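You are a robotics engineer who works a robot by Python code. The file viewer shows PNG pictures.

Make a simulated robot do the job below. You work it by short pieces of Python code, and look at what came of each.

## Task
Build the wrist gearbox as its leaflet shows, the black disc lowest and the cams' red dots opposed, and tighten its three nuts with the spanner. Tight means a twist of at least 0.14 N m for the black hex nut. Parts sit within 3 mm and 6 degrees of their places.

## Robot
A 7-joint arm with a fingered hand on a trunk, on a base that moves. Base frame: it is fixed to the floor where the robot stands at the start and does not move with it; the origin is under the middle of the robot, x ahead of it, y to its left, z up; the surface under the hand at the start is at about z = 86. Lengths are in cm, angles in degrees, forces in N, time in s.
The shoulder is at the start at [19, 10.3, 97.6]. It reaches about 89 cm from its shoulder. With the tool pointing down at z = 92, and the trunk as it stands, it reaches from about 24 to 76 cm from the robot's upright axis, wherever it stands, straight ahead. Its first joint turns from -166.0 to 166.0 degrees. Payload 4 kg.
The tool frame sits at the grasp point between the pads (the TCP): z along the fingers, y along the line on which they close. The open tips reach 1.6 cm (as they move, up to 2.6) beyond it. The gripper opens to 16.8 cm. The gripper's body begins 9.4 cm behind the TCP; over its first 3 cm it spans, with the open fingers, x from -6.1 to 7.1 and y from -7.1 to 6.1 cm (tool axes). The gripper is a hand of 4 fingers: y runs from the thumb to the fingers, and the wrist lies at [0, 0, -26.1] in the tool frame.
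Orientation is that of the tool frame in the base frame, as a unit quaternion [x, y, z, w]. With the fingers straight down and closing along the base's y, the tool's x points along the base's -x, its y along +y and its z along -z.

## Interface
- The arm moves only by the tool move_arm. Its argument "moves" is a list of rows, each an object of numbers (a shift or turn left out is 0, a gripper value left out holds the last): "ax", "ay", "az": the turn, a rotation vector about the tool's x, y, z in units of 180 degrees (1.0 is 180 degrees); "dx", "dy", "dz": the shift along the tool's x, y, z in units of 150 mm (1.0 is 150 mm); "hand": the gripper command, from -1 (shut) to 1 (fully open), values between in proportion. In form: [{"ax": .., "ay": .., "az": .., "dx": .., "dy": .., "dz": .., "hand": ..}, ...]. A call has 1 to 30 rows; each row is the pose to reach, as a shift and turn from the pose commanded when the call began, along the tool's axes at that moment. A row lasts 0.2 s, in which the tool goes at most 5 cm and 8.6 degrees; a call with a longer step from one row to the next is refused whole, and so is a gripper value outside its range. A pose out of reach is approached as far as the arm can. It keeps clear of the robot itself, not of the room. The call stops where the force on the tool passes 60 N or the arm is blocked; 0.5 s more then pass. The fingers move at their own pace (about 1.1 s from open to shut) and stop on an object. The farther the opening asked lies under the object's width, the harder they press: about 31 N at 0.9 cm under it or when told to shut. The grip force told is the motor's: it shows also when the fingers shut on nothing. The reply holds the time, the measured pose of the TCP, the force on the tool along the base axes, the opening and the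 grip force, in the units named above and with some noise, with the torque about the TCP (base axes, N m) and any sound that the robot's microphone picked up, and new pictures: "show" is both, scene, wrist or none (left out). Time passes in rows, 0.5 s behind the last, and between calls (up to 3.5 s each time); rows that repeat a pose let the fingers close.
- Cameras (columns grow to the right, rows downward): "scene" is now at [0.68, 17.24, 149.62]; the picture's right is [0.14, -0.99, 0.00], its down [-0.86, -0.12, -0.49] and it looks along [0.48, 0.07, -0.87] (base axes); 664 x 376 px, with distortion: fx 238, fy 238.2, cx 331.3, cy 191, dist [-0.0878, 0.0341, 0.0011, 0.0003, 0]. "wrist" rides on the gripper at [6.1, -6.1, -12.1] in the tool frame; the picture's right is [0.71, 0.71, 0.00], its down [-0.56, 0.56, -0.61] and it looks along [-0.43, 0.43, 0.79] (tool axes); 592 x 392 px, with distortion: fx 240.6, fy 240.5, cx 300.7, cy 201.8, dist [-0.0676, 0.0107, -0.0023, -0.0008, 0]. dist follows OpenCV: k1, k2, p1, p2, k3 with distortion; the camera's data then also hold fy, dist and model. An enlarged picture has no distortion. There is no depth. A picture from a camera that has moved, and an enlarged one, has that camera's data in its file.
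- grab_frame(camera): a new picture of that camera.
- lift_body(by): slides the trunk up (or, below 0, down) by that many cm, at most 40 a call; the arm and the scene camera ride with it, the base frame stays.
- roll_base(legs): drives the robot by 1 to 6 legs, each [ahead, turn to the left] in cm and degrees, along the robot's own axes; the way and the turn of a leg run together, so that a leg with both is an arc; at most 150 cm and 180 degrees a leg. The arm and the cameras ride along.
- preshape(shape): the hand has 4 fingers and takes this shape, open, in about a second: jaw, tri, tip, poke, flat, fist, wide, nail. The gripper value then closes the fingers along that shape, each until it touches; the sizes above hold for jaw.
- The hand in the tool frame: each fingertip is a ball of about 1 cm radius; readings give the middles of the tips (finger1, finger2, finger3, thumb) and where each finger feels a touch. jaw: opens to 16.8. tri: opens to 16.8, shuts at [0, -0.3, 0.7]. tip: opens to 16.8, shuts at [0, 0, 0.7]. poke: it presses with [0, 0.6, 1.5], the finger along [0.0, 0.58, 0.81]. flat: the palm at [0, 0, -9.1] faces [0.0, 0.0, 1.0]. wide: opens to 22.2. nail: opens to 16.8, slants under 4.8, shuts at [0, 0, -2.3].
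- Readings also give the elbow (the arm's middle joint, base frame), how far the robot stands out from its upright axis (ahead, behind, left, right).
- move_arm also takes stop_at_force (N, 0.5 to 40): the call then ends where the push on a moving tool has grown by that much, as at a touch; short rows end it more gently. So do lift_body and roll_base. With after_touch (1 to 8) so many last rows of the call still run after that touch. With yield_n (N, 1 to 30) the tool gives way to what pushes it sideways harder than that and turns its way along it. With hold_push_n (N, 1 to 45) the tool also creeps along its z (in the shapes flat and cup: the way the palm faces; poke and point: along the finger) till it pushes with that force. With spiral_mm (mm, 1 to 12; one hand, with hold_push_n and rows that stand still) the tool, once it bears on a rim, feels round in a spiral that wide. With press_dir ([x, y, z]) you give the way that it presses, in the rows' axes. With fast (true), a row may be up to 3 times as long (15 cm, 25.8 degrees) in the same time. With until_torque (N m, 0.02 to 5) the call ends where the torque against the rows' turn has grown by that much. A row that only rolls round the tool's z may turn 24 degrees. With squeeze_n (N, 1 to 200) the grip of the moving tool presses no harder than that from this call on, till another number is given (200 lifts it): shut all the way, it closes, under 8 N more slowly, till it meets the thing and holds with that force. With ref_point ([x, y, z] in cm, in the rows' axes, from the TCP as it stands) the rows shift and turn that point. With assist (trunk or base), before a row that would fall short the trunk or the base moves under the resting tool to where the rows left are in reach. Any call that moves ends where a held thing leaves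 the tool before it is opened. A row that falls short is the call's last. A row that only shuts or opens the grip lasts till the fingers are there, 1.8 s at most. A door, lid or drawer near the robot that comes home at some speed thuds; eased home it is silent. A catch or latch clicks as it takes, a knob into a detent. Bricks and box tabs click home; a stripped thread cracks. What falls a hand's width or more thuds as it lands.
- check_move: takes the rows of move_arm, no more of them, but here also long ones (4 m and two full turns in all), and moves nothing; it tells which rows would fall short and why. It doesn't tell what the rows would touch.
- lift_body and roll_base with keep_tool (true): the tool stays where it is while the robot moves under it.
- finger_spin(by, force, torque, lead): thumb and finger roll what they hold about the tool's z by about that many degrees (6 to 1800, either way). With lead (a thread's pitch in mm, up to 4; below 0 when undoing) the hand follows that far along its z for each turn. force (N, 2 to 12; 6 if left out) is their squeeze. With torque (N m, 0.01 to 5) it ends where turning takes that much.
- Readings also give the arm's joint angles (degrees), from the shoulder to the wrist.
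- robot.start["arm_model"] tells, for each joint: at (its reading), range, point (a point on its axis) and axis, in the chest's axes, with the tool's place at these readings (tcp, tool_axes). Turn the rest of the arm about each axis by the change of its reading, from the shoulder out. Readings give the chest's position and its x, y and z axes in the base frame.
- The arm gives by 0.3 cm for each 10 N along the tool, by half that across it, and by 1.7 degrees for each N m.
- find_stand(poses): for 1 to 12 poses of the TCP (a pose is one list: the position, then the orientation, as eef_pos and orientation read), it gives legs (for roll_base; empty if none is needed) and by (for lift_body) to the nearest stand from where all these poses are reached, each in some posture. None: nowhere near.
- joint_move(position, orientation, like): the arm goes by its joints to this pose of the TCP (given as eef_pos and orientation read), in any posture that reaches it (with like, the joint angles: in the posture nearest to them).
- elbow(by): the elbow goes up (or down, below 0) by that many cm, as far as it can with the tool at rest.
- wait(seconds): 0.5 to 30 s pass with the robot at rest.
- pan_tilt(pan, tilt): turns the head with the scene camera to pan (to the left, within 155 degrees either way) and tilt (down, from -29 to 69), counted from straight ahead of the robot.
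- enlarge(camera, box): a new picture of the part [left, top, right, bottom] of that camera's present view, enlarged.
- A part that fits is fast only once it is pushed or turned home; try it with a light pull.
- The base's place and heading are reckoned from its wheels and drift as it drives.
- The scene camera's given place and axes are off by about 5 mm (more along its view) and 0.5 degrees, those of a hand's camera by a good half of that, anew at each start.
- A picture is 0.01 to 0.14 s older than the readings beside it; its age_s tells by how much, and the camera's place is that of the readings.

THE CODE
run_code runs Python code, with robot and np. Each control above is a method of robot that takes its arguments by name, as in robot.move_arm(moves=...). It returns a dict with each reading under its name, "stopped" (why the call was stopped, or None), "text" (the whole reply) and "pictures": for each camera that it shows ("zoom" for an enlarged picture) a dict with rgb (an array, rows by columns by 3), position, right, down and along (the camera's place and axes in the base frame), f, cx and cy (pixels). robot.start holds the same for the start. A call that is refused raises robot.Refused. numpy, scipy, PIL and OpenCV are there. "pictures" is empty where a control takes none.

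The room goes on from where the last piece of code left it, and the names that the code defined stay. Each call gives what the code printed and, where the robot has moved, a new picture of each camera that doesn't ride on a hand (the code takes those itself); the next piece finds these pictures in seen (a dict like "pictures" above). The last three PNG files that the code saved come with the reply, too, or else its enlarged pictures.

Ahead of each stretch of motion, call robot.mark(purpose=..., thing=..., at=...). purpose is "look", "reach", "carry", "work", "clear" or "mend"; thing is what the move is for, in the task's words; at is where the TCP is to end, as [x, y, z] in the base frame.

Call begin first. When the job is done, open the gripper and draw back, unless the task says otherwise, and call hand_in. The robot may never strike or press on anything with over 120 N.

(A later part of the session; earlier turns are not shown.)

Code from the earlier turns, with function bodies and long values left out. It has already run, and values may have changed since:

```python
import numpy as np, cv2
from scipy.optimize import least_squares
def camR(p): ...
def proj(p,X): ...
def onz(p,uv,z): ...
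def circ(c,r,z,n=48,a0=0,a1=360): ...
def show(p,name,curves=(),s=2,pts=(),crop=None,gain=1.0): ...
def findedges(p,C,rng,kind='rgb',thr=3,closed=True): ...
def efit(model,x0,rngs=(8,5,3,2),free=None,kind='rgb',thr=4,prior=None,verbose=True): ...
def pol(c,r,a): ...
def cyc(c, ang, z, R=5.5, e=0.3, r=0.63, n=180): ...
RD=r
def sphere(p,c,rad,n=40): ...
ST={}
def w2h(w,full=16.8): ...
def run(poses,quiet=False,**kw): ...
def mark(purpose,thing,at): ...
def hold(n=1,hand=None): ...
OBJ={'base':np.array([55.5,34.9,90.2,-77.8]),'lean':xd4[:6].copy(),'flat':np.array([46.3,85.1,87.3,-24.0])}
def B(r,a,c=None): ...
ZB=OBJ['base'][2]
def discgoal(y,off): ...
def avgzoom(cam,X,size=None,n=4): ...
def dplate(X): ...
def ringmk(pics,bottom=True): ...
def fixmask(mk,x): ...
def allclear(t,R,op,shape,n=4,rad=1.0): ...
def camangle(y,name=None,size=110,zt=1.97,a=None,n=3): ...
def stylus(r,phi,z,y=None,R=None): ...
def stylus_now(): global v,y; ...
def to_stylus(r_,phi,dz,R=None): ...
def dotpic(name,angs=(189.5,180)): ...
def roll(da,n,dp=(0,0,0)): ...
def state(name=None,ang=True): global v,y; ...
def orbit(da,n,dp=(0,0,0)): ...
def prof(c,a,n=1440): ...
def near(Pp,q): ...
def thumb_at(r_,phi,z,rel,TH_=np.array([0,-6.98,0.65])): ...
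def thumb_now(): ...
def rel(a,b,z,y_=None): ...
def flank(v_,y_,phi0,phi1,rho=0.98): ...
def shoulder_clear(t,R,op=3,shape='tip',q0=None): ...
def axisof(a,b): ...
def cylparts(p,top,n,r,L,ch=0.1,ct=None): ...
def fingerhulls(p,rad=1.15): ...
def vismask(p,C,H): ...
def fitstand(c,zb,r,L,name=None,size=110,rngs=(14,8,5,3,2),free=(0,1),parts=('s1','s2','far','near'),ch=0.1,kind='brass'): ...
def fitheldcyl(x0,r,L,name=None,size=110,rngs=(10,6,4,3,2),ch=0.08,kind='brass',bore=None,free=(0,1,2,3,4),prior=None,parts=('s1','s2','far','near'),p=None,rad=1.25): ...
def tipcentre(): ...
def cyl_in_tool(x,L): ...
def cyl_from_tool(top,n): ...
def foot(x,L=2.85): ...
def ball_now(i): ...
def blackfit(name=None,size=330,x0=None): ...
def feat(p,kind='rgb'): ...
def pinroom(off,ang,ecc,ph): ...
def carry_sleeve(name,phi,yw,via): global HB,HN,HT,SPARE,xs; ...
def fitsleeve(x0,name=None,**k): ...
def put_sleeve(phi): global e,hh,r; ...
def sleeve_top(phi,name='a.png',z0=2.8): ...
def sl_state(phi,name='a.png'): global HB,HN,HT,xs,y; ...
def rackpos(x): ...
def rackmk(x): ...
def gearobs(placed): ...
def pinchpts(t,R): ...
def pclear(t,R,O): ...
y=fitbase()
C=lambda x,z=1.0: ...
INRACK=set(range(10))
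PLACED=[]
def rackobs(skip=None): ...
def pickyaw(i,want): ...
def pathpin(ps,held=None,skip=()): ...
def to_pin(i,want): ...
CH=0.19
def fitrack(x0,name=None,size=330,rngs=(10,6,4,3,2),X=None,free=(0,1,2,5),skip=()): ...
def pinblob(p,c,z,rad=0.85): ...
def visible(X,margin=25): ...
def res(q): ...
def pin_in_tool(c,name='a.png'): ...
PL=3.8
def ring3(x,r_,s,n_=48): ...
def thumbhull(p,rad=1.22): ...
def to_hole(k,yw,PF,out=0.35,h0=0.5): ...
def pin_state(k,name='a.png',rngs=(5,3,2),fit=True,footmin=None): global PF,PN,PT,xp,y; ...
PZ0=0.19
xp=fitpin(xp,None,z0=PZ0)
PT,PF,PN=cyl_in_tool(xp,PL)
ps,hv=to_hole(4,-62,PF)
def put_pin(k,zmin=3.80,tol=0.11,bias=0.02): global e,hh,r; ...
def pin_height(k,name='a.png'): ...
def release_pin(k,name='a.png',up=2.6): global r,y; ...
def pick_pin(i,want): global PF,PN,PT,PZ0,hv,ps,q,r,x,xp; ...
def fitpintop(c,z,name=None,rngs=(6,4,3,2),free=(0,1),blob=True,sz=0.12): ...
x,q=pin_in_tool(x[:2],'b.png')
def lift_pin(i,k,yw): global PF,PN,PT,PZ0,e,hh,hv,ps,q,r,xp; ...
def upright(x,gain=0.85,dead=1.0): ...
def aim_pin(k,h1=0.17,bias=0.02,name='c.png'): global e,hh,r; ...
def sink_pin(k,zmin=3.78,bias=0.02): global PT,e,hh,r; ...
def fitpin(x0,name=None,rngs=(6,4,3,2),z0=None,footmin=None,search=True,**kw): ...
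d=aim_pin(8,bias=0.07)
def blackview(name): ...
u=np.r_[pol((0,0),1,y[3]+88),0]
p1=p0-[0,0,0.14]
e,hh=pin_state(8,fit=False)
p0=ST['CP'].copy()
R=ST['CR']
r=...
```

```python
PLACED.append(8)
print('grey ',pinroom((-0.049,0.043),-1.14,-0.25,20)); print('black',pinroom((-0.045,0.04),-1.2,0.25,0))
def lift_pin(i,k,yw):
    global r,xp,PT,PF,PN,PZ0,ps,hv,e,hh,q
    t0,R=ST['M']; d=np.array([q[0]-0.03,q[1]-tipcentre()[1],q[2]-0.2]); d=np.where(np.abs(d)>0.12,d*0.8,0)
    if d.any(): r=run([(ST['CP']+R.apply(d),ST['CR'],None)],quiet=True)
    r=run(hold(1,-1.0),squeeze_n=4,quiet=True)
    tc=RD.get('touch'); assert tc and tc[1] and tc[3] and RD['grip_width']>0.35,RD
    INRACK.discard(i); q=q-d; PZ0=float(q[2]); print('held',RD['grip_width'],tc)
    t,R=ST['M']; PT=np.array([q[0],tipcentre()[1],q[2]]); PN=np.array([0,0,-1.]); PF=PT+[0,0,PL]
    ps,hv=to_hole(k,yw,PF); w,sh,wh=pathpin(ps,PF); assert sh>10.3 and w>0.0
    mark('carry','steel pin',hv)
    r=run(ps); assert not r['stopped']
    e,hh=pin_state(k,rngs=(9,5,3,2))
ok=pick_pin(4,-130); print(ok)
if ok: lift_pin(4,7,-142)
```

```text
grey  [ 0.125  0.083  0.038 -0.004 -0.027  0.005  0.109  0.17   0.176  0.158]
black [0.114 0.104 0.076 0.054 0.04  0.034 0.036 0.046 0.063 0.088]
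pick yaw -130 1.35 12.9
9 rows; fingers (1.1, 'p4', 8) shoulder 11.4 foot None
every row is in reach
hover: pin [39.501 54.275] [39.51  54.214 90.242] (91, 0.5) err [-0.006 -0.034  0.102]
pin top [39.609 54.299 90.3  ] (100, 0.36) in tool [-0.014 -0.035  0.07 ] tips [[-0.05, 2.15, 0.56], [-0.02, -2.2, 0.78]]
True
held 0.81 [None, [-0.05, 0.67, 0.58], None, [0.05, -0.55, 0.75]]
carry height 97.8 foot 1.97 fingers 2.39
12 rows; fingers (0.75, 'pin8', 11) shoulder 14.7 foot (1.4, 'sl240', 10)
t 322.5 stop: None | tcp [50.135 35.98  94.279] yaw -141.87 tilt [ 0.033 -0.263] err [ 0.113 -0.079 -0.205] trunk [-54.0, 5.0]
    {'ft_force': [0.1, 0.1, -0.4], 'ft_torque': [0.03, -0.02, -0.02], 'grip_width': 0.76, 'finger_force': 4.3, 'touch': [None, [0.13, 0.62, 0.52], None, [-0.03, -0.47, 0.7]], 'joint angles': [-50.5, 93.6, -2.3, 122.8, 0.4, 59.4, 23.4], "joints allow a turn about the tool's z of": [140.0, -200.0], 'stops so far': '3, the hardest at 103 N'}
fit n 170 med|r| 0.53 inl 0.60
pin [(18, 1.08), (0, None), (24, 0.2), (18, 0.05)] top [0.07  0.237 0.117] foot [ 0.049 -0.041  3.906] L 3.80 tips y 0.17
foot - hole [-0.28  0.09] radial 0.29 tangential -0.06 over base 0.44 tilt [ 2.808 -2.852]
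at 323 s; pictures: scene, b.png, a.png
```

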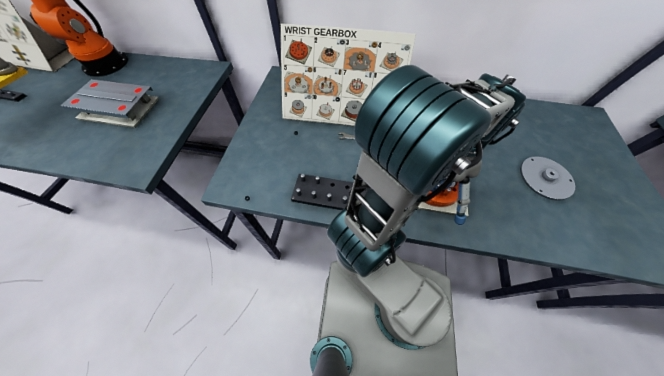

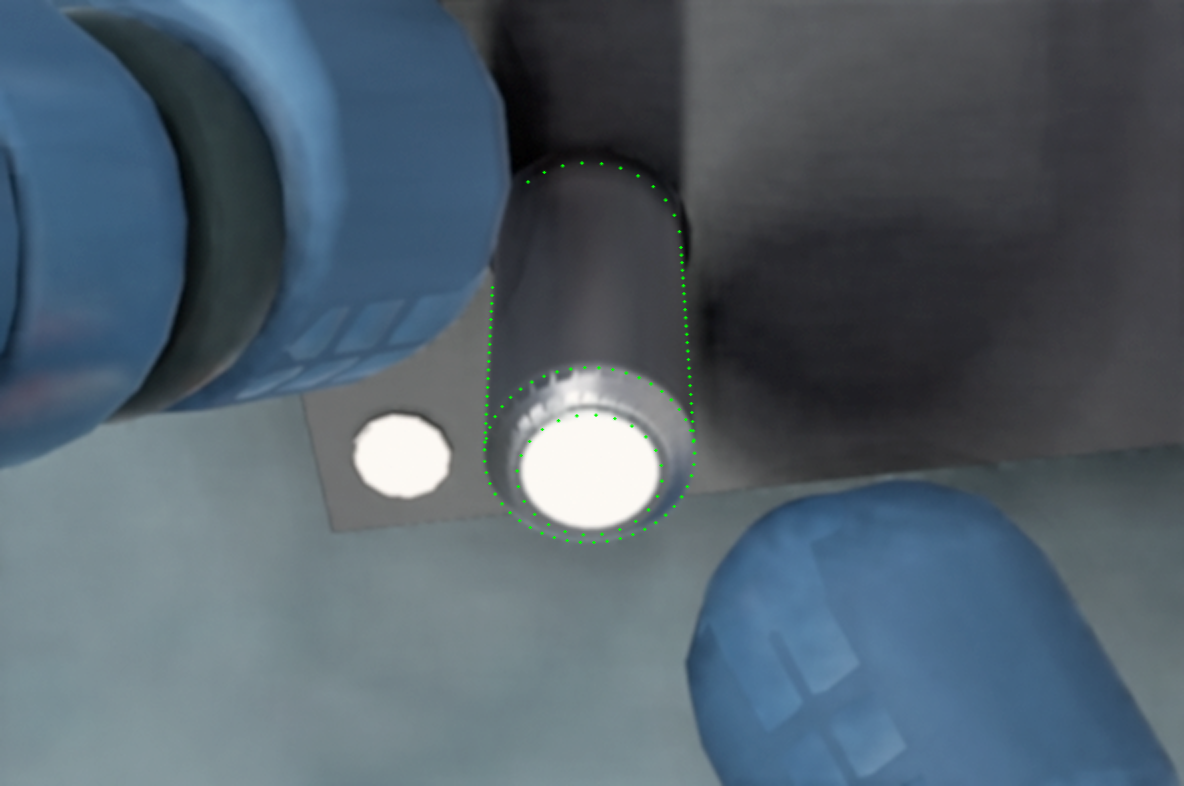

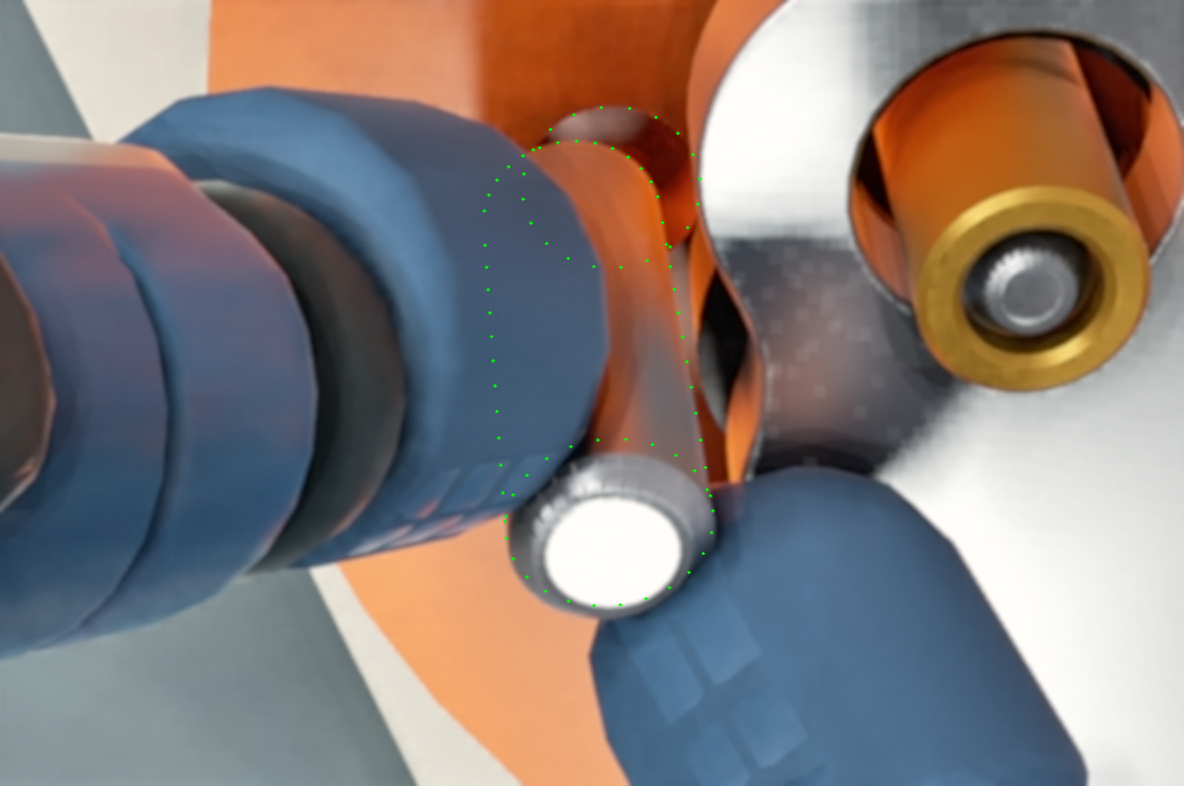

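```python
def fitpin(x0,name=None,rngs=(6,4,3,2),z0=None,footmin=None,search=True,stilt=4.0):
    t,R=ST['M']; x=np.array(x0[:5],float); p=avgzoom('wrist',x[:3]-[0,0,1.6],110,n=3); H=thumbhull(p); yc=tipcentre()[1]
    if search:
        F=feat(p,'rgb'); Gx=np.gradient(F,axis=1); Gy=np.gradient(F,axis=0)
        def tops(x):
            o=[]
            for C in (ring3(x,0.6,CH,64),ring3(x,0.40,0,40)):
                uv=proj(p,C); tt=np.roll(uv,-1,0)-np.roll(uv,1,0); tt/=np.linalg.norm(tt,axis=1)[:,None]; m=vismask(p,C,H); o.append(np.c_[uv,tt[:,1],-tt[:,0]][m])
            return np.vstack(o)
        U=tops(x); sc=[]
        for a in np.arange(-18,18.1,1):
            for b in np.arange(-18,18.1,1):
                iu=np.clip(np.round(U[:,0]+a).astype(int),0,F.shape[1]-1); iv=np.clip(np.round(U[:,1]+b).astype(int),0,F.shape[0]-1)
                g=np.linalg.norm(Gx[iv,iu]*U[:,2:3]+Gy[iv,iu]*U[:,3:4],axis=1); sc.append((np.sqrt(np.minimum(g,25)).mean(),a,b))
        s,a,b=max(sc); f=foot(x,PL); top=onz(p,proj(p,x[:3])[0]+[a,b],x[2])[0]; n=top-f; x[:3]=top; x[3:5]=np.degrees(np.arctan(n[:2]/n[2]))
    def curves(x):
        cp=cylparts(p,x[:3],axisof(*x[3:5]),0.6,PL,CH); return [ring3(x,0.6,CH),ring3(x,0.40,0,24),cp['s2'],cp['near']]
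    ms=[vismask(p,C,H) for C in curves(x)]
    if footmin is not None: ms=[m&(C[:,2]>footmin) for m,C in zip(ms,curves(x))]
    for rng in rngs:
        D=[findedges(p,C,min(rng,2.5) if i<2 else rng,'rgb',0.8,i<2) for i,C in enumerate(curves(x))]
        def res(x_):
            r=np.concatenate([(((proj(p,C)-E)*n_).sum(1))[ok&k] for C,(E,n_,ok),k in zip(curves(x_),D,ms)]); fs=max(0.4,rng/6)
            r=np.sign(r)*fs*np.sqrt(np.log1p((r/fs)**2))/0.6
            g=R.inv().apply(x_[:3]-axisof(*x_[3:5])*0.5-t)
            return np.r_[r,(g[1]-yc)/0.06,(g[2]-0.5-z0)/0.08,x_[3:5]/stilt]
        x=least_squares(res,x,x_scale=[.1,.1,.1,2,2]).x
    rr=[np.abs(((proj(p,C)-E)*n_).sum(1))[ok&k] for C,(E,n_,ok),k in zip(curves(x),D,ms)]
    top,bot,ax=cyl_in_tool(x,PL); fitpin.q=[(len(a),round(float(np.median(a)),2) if len(a) else None) for a in rr]; fitpin.p=p
    print('pin',fitpin.q,'top',top,'foot',bot,'tips y %.2f'%yc)
    return np.r_[x,PL]
e,hh=pin_state(7,'b.png')
d=aim_pin(7); print(d)
```

```text
fit n 160 med|r| 0.47 inl 0.62
pin [(29, 0.26), (20, 2.21), (24, 0.14), (19, 0.15)] top [0.053 0.27  0.017] foot [ 0.09  -0.089  3.8  ] tips y 0.17
foot - hole [-0.279  0.156] radial 0.29 tangential -0.13 over base 0.54 tilt [ 2.88 -4.35]
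fit n 175 med|r| 0.55 inl 0.54
pin [(26, 1.17), (22, 0.43), (24, 0.36), (19, 0.31)] top [0.024 0.279 0.104] foot [ 0.066 -0.053  3.889] tips y 0.17
foot - hole [-0.05  0.03] radial 0.05 tangential -0.02 over base 0.08 tilt [-0.011 -0.561]
0.040434826447128425
at 323 s; pictures: scene, b.png, c.png
```

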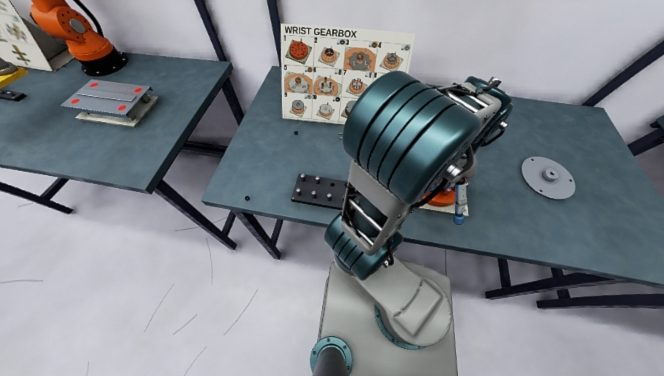

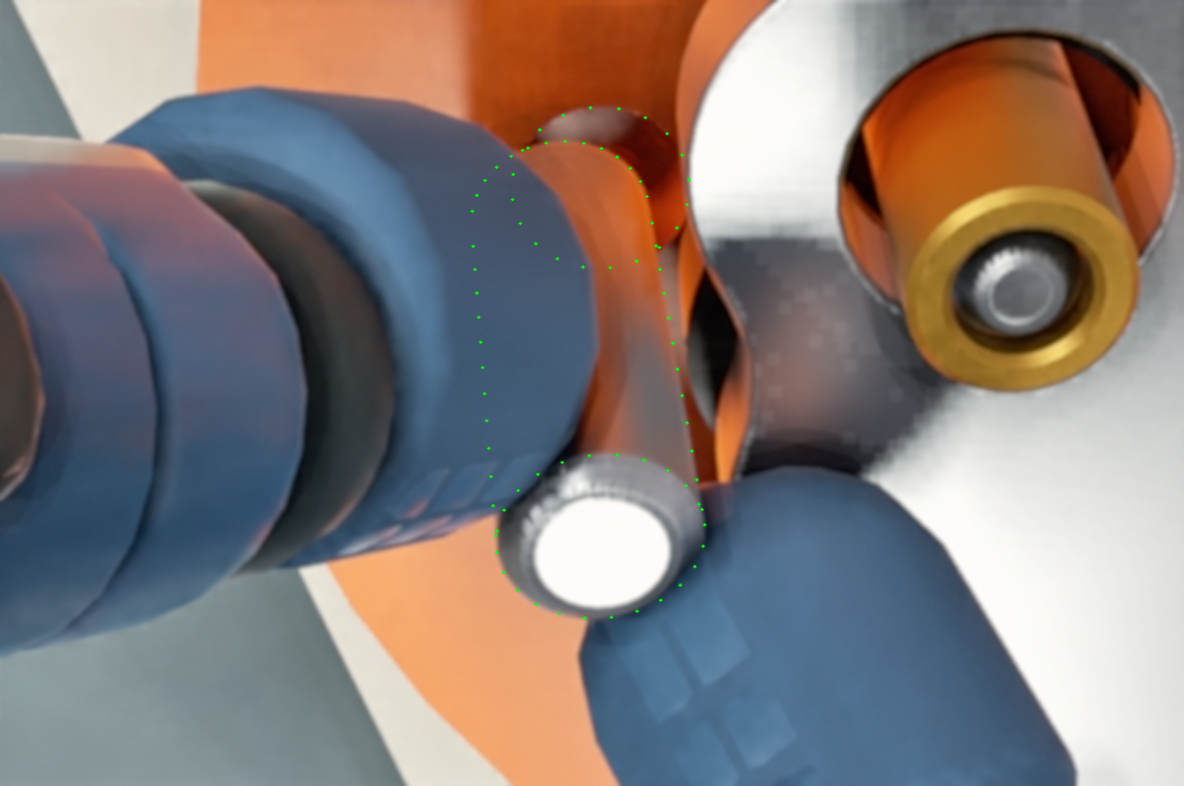

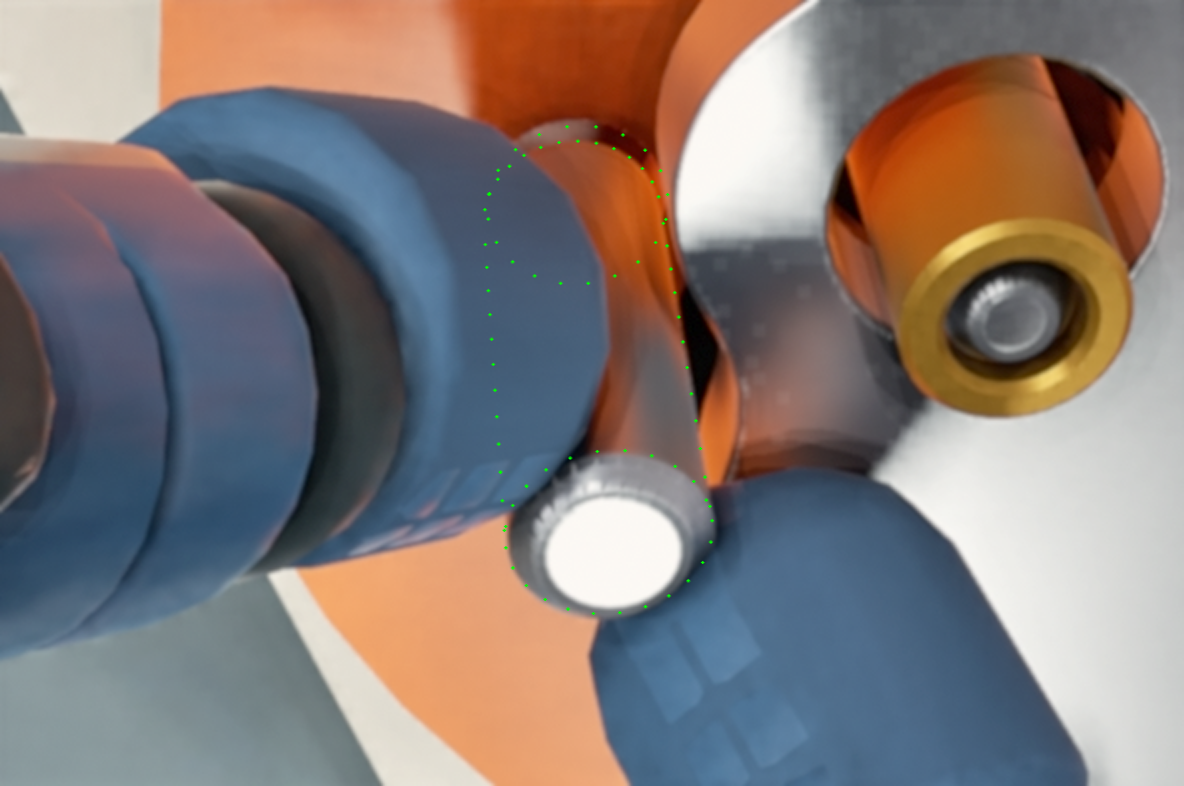

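```python
def hull2(p,X): 
    c=(np.array(X)-p['position'])@camR(p); X=np.array(X)[c[:,2]>1.0]
    return cv2.convexHull(np.clip(proj(p,X),-5000,5000).astype(np.float32)) if len(X)>3 else None
def handhulls(p):
    t,R=ST['M']; H=[]
    for f in RD['fingertips']:
        f=np.array(f,float); rr=np.hypot(*f[:2]); u=np.r_[f[:2]/max(1e-6,rr),0]
        kn=u*(np.interp(rr,[1,3.5,6,7.2,9.4],[5.0,6.6,7.9,8.25,8.0]) if rr<9.9 else 8.5)+[0,0,np.interp(rr,[1,3.5,6,7.2],[-3.8,-4.2,-4.9,-5.2]) if rr<9.9 else -6.2]
        ch=[(f,1.3),(kn,1.5),(u*4.2+[0,0,-9.8],1.7)]
        for (a,ra),(b,rb) in zip(ch[:-1],ch[1:]): H.append(hull2(p,np.vstack([sphere(p,t+R.apply(a),ra),sphere(p,t+R.apply(b),rb)])))
    return [h_ for h_ in H if h_ is not None]
def occluders(p,x):
    c=x[:2]; H=handhulls(p); cyl=lambda c_,r_,z0,z1:hull2(p,np.vstack([circ(c_,r_,z0,20),circ(c_,r_,z1,20)]))
    H+=[cyl(pol(c,7.2,x[3]+90+120*k),0.5,x[2],x[2]+5.1) for k in range(3)]+[cyl(pol(c,5.5,x[3]+36*k),0.68,x[2],x[2]+2.85) for k in PLACED]
    t,R=ST['M']
    if RD['finger_force']>2 and RD['grip_width']<1.5: H.append(hull2(p,np.vstack([sphere(p,t+R.apply(PT),0.68),sphere(p,t+R.apply(PF-[0,0,0.3]),0.68)])))
    for ecc,ph,z0,z1 in ((0.25,0,0,1),(-0.25,20,1,2)):
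        for z in (z0,(z0+z1)/2,z1): H.append(proj(p,cyc(pol(c,ecc,x[3]),x[3]+ph,x[2]+z,5.5,0.25,0.55,120)).astype(np.float32))
    return [h_ for h_ in H if h_ is not None]
def fitbase(size=330,name=None,rngs=(7,4,3,2),X=None):
    p=avgzoom('wrist',np.r_[B(0,0),ZB] if X is None else X,size,n=2); x=OBJ['base'].copy()
    cv=lambda x:[(p,circ(x[:2],8.3,x[2],144),True)]+[(p,circ(pol(x[:2],5.5,x[3]+36*k),0.62,x[2],28),True) for k in range(10) if k not in PLACED]
    H=occluders(p,x); ms=[vismask(p,m[1],H) for m in cv(x)]; mk=lambda x:[m+(k,) for m,k in zip(cv(x),ms)]
    x=efit(mk,x,rngs=rngs,thr=2,prior=lambda x:np.array([(x[3]+77.87)/0.12]*2))
    if name: show(p,name,[m[1][m[3]] for m in mk(x)])
    fitbase.p=p; return x
print(y); y1=fitbase(name='a.png'); print(y1); e,hh=pin_state(7,'c.png')
```

```text
[ 55.813  35.32   90.143 -77.393]
fit n 66 med|r| 0.18 inl 0.91
[ 55.795  35.292  90.116 -77.869]
fit n 66 med|r| 0.17 inl 0.95
pin [(27, 1.12), (24, 0.53), (24, 0.31), (19, 0.3)] top [0.022 0.283 0.106] foot [ 0.066 -0.052  3.891] tips y 0.17
foot - hole [-0.033  0.014] radial 0.03 tangential -0.01 over base 0.11 tilt [ 0.015 -0.621]
at 323 s; pictures: a.png, c.png
```

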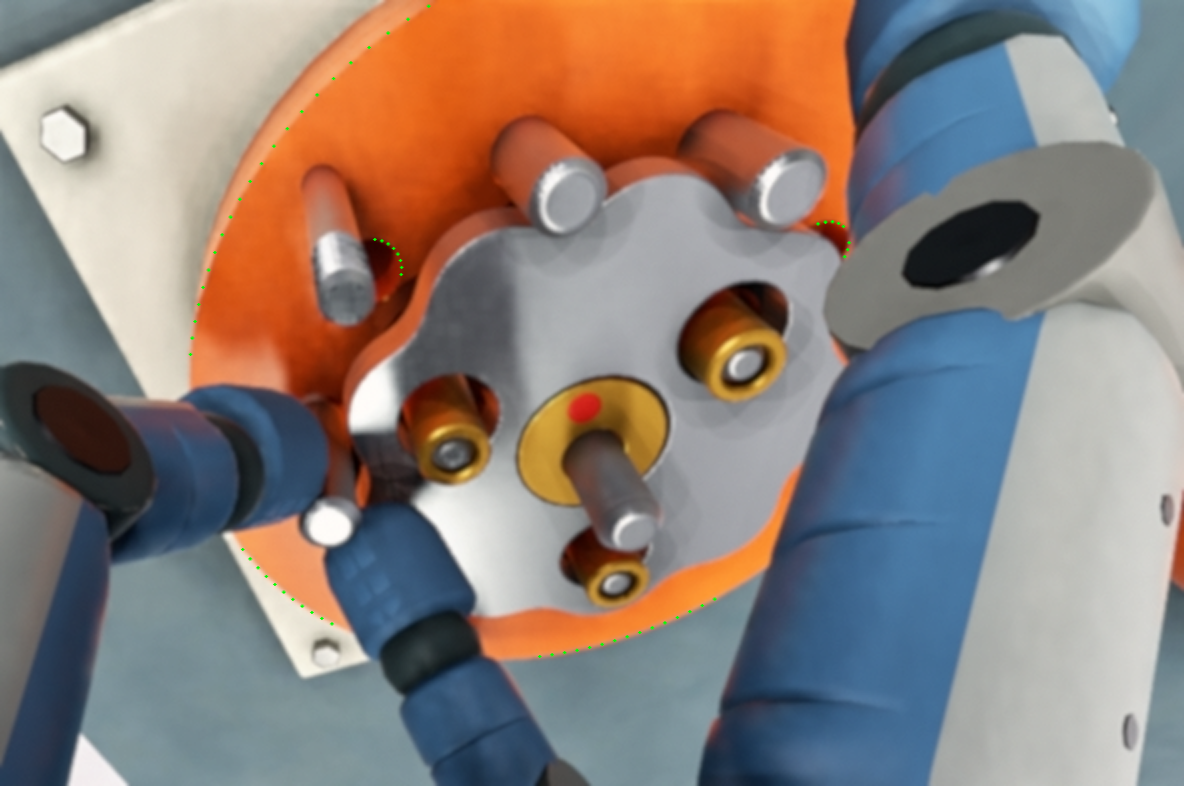

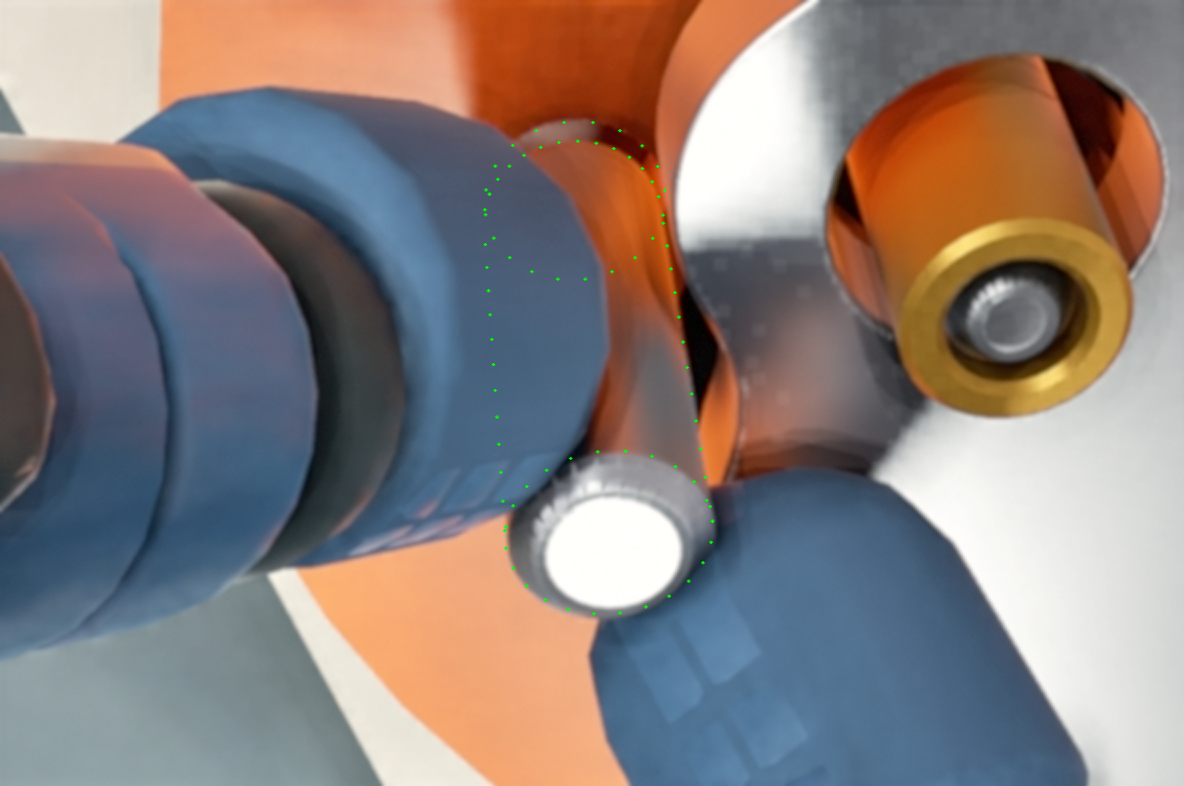

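```python
sink_pin(7,zmin=3.68)
if not r['stopped'] and hh<-0.08 and np.hypot(*e)<0.15: z=release_pin(7,'c.png')
```

```text
t 324.5 stop: None | tcp [50.202 36.014 93.758] yaw -142.03 tilt [ 2.662 -3.613] err [ 0.072 -0.125 -0.03 ] trunk [-54.0, 5.0]
    {'ft_force': [-0.2, -0.6, -0.4], 'ft_torque': [0.01, 0.03, -0.03], 'grip_width': 0.76, 'finger_force': 4.3, 'touch': [None, [-0.05, 0.69, 0.57], None, [0.02, -0.53, 0.67]], 'joint angles': [-53.2, 93.5, -3.6, 125.8, 3.7, 53.8, 23.5], "joints allow a turn about the tool's z of": [140.0, -190.0], 'stops so far': '3, the hardest at 103 N'}
fit n 63 med|r| 0.13 inl 0.90
foot - hole [-0.084 -0.05 ] radial 0.08 tangential 0.06 over base -0.18 tilt [-0.069 -0.785]
tcp over base 3.70
t 326.4 stop: None | tcp [50.225 36.07  96.377] yaw -141.95 tilt [ 2.623 -3.726] err [ 0.094 -0.069 -0.011] trunk [-54.0, 5.0]
    {'ft_force': [-0.7, 0.2, 0.2], 'ft_torque': [-0.01, 0.02, 0.02], 'grip_width': 1.91, 'finger_force': 0.1, 'joint angles': [-52.8, 92.5, -6.1, 122.8, 4.4, 59.3, 23.3], "joints allow a turn about the tool's z of": [140.0, -190.0], 'stops so far': '3, the hardest at 103 N'}
fit n 127 med|r| 0.17 inl 0.91
pin 7 top over base 2.90 score 20 off [ 0.007 -0.005]
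at 326 s; pictures: scene, a.png, c.png
```

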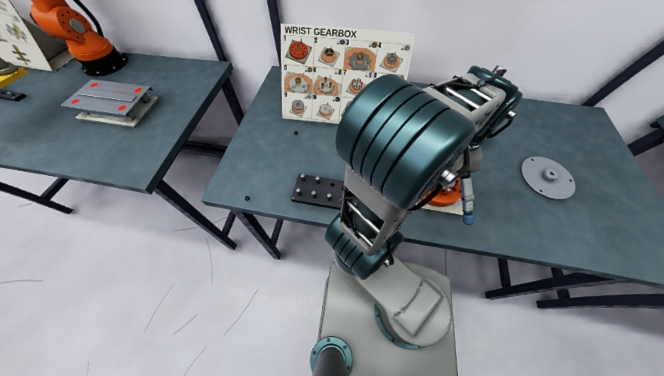

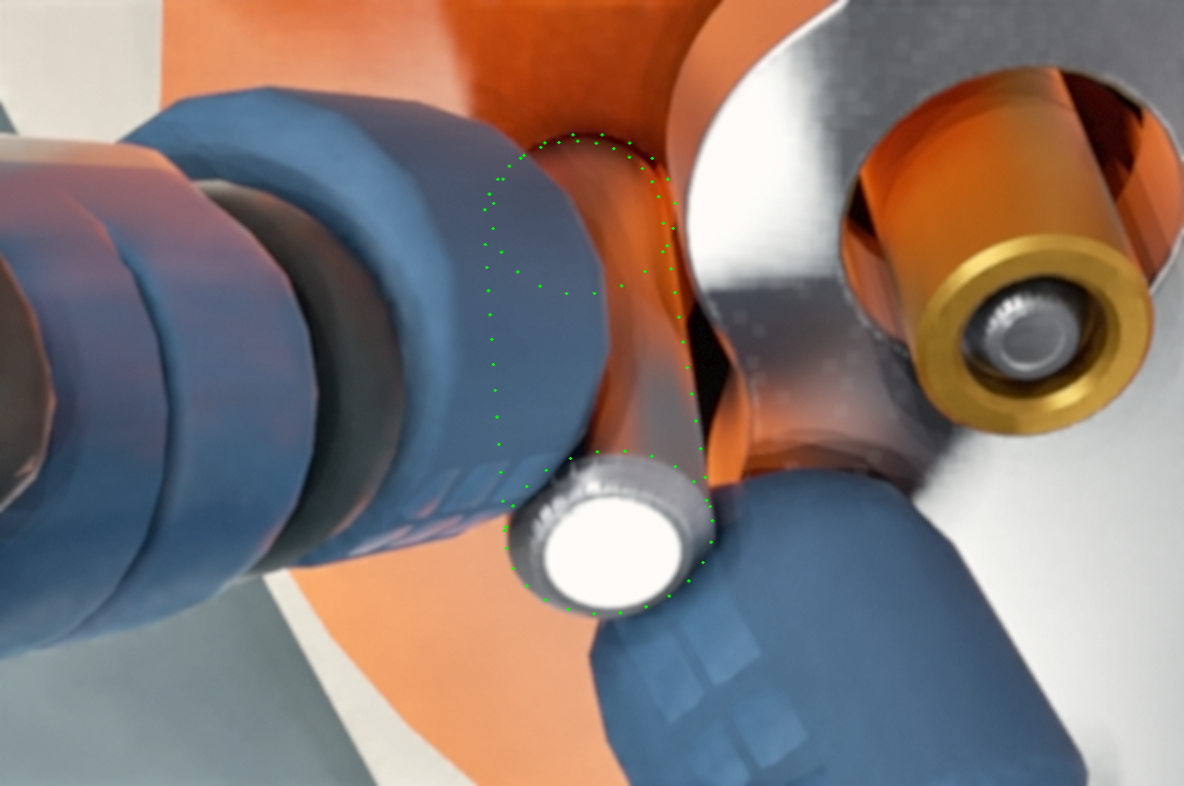

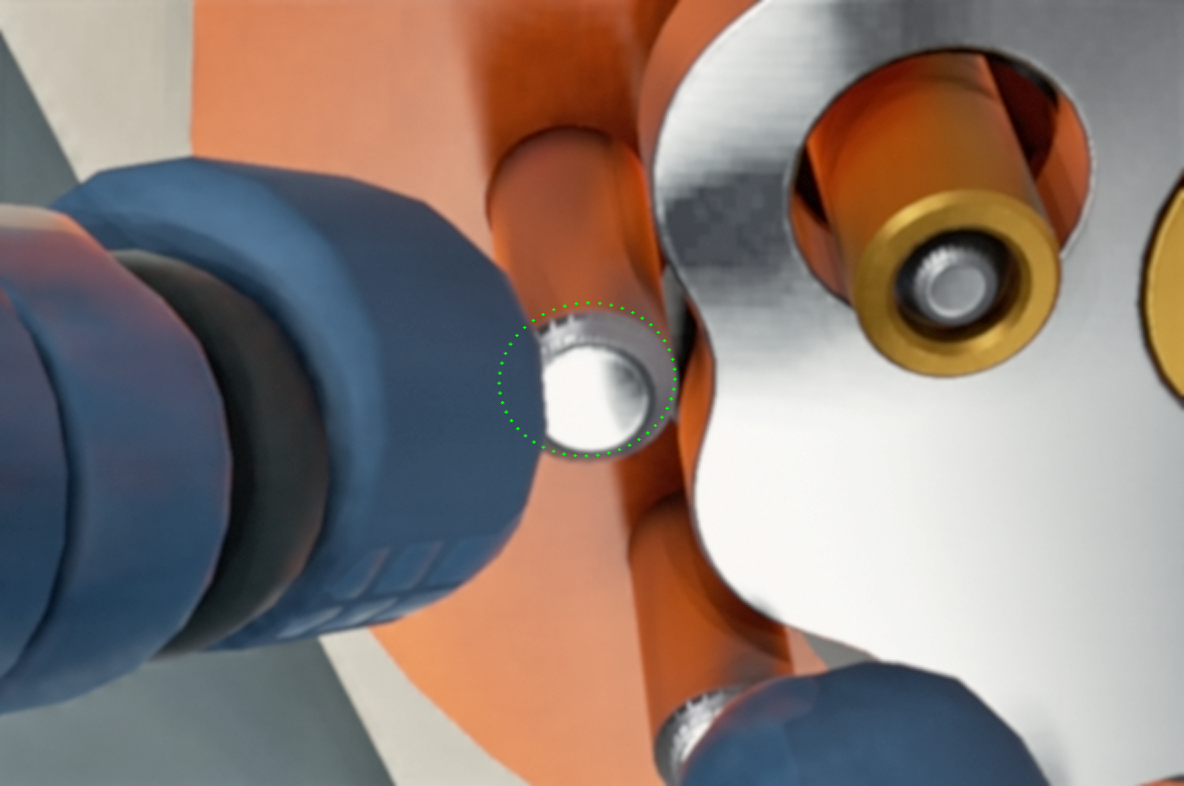

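```python
PLACED.append(7)
_to_hole=to_hole
def to_hole(k,yw,PF,out=None,h0=0.5): return _to_hole(k,yw,PF,out=0.27 if k in(6,9) else 0.33,h0=h0)
def cycle(i,k,yw,pyaw=None):
    ok=pick_pin(i,pyaw or yw); print(ok)
    if not ok: return False
    lift_pin(i,k,yw); show(fitbase.p,None)
    if np.hypot(*e)>0.8 or fitpin.q[3][0]<8 or fitpin.q[3][1]>0.6: return False
    d=aim_pin(k); print('aim',d); return d<0.15
ok=cycle(3,6,-90)
```

```text
pick yaw -92 0.93 18.8
10 rows; fingers (1.1, 'p3', 9) shoulder 18.7 foot None
every row is in reach
hover: pin [38.64  58.804] [38.628 58.815 90.379] (103, 0.17) err [-0.059 -0.033 -0.071]
pin top [38.624 58.667 90.32 ] (106, 0.19) in tool [-0.03  -0.145  0.148] tips [[-0.1, 2.16, 0.72], [0.01, -2.24, 0.74]]
True
held 0.95 [None, [0.02, 0.55, 0.57], None, [0.01, -0.63, 0.64]]
carry height 101 foot 1.04 fingers 4.20
15 rows; fingers (0.26, 'stud1', 13) shoulder 18.9 foot (0.43, 'stud1', 11)
t 334.5 stop: None | tcp [51.518 39.135 94.461] yaw -89.89 tilt [-0.252  0.113] err [0.012 0.023 0.003] trunk [-54.0, 5.0]
    {'ft_force': [-0.3, 0.1, -0.1], 'ft_torque': [0.01, 0.0, 0.0], 'grip_width': 0.95, 'finger_force': 3.9, 'touch': [None, [0.04, 0.63, 0.56], None, [-0.04, -0.62, 0.76]], 'joint angles': [-50.0, 86.7, -2.2, 122.7, -0.2, 59.7, -21.7], "joints allow a turn about the tool's z of": [190.0, -150.0], 'stops so far': '3, the hardest at 103 N'}
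fit n 85 med|r| 0.09 inl 0.96
pin [(27, 1.07), (13, 0.44), (12, 1.03), (18, 0.12)] top [-0.031  0.12   0.1  ] foot [ 0.01  -0.147  3.89 ] tips y 0.01
foot - hole [-0.416  0.068] radial 0.35 tangential 0.23 over base 0.45 tilt [ 4.276 -0.728]
fit n 88 med|r| 0.11 inl 0.89
pin [(25, 0.74), (16, 0.45), (13, 1.13), (18, 0.34)] top [-0.046  0.132  0.107] foot [ 0.007 -0.151  3.896] tips y 0.01
foot - hole [ 0.018 -0.014] radial -0.02 tangential -0.00 over base 0.30 tilt [ 0.551 -0.396]
aim 0.04218089141062624
at 335 s; pictures: scene, b.png, a.png, c.png
```

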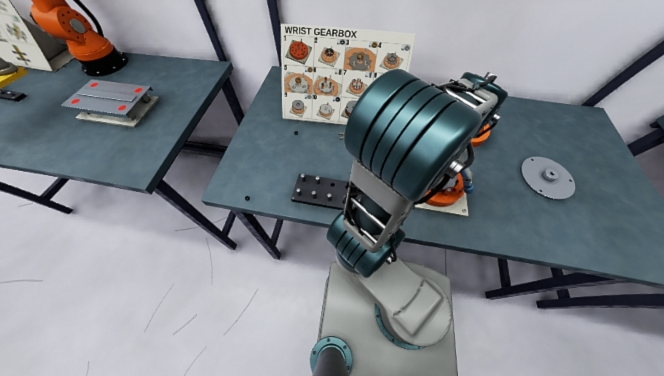

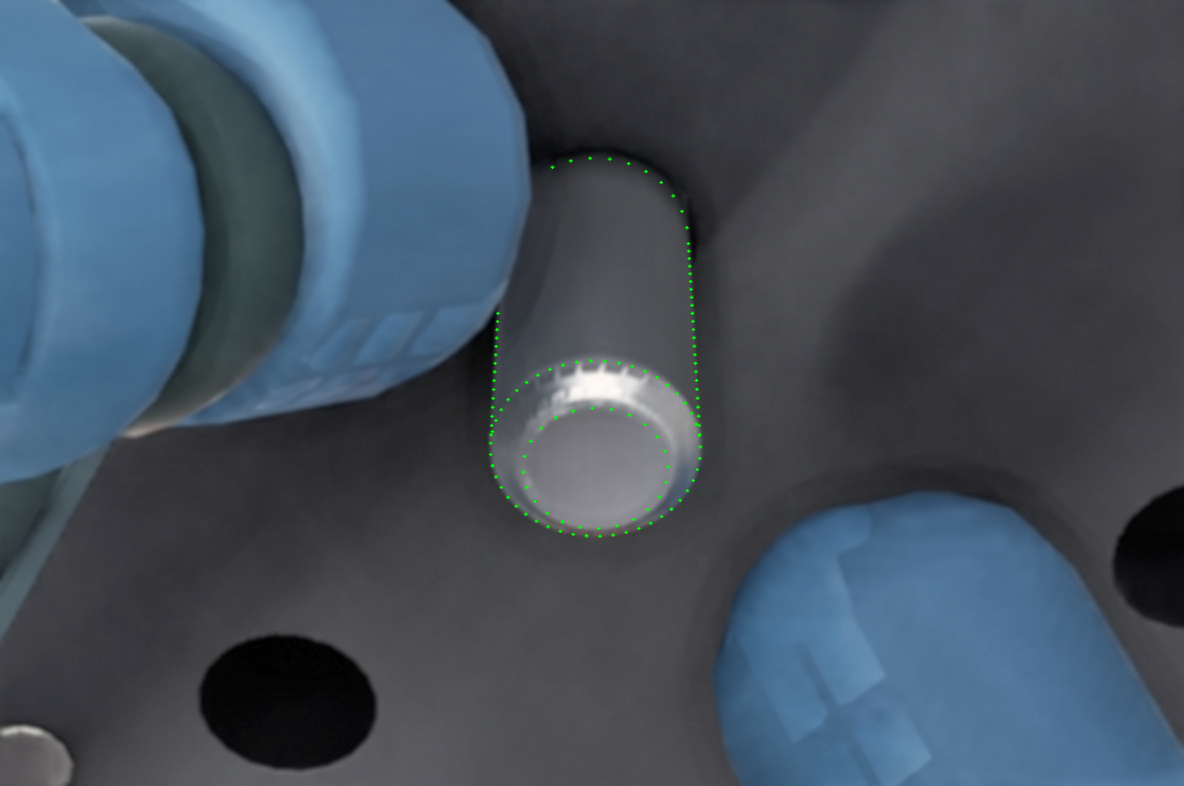

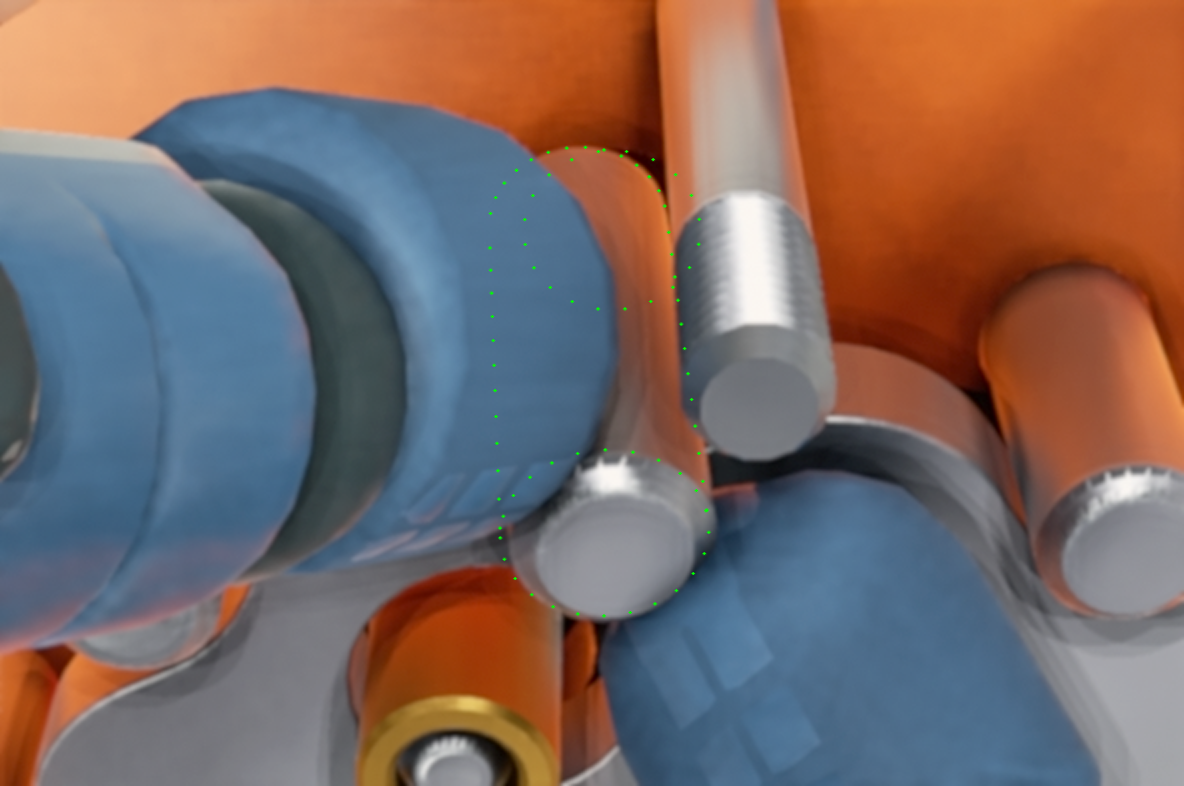

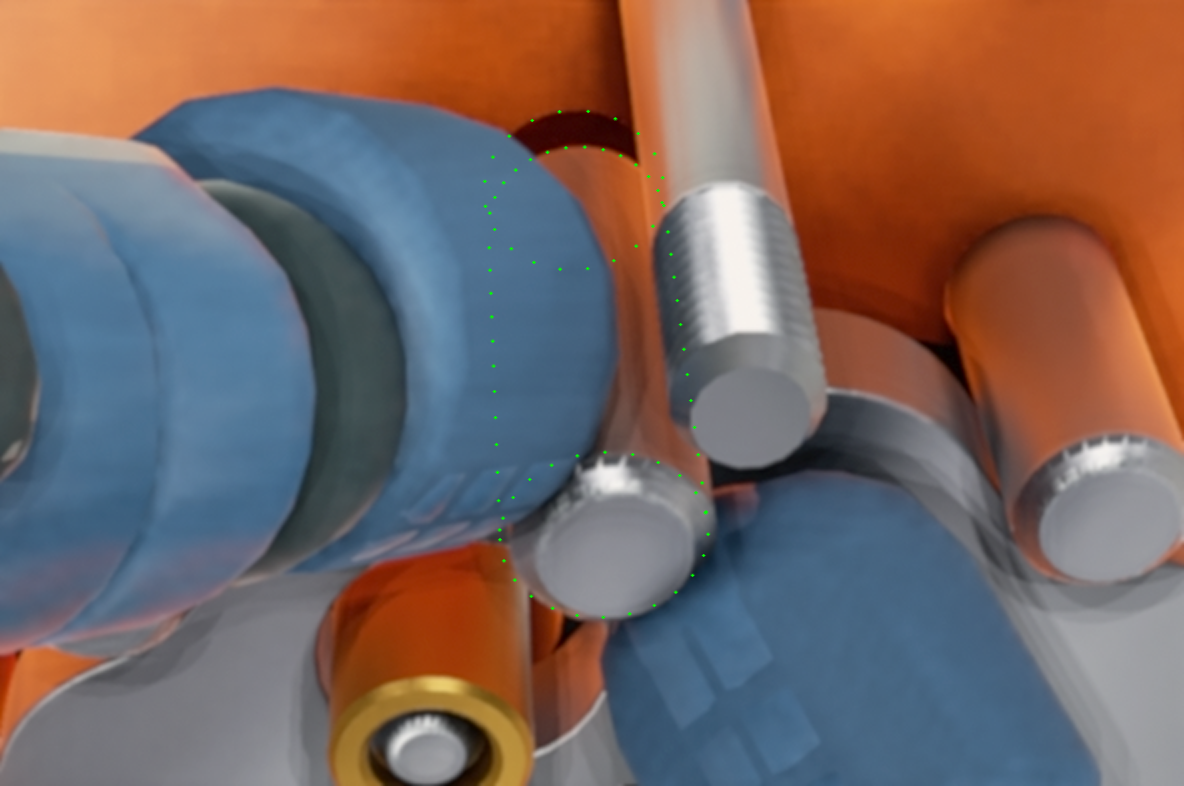

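```python
def finish(k,zmin=3.70):
    sink_pin(k,zmin=zmin)
    if not r['stopped'] and hh<-0.08 and np.hypot(*e)<0.17:
        z=release_pin(k,'c.png')
        if z<3.02: PLACED.append(k); return True
    return False
print(finish(6))
```

```text
t 336.2 stop: None | tcp [51.672 39.04  93.698] yaw -89.93 tilt [ 3.61  -0.369] err [ 0.041 -0.084  0.011] trunk [-54.0, 5.0]
    {'ft_force': [0.5, 0.7, -0.4], 'ft_torque': [-0.01, 0.02, 0.01], 'grip_width': 0.95, 'finger_force': 4.7, 'touch': [None, [-0.02, 0.57, 0.56], None, [-0.03, -0.57, 0.74]], 'joint angles': [-51.1, 88.9, -4.1, 126.3, -1.8, 54.2, -21.6], "joints allow a turn about the tool's z of": [190.0, -150.0], 'stops so far': '3, the hardest at 103 N'}
fit n 84 med|r| 0.11 inl 0.89
foot - hole [0.023 0.009] radial -0.01 tangential -0.02 over base -0.20 tilt [ 0.656 -0.432]
tcp over base 3.70
t 338.1 stop: None | tcp [51.699 39.056 96.308] yaw -89.88 tilt [ 3.815 -0.415] err [ 0.068 -0.068  0.021] trunk [-54.0, 5.0]
    {'ft_force': [0.6, -0.1, -0.5], 'ft_torque': [0.0, -0.02, 0.02], 'grip_width': 2.01, 'finger_force': 0.0, 'joint angles': [-50.6, 88.5, -6.8, 123.7, -2.1, 59.5, -21.2], "joints allow a turn about the tool's z of": [190.0, -150.0], 'stops so far': '3, the hardest at 103 N'}
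fit n 109 med|r| 0.15 inl 0.92
pin 6 top over base 2.90 score 20 off [-0.001  0.006]
True
at 338 s; pictures: scene, a.png, c.png
```

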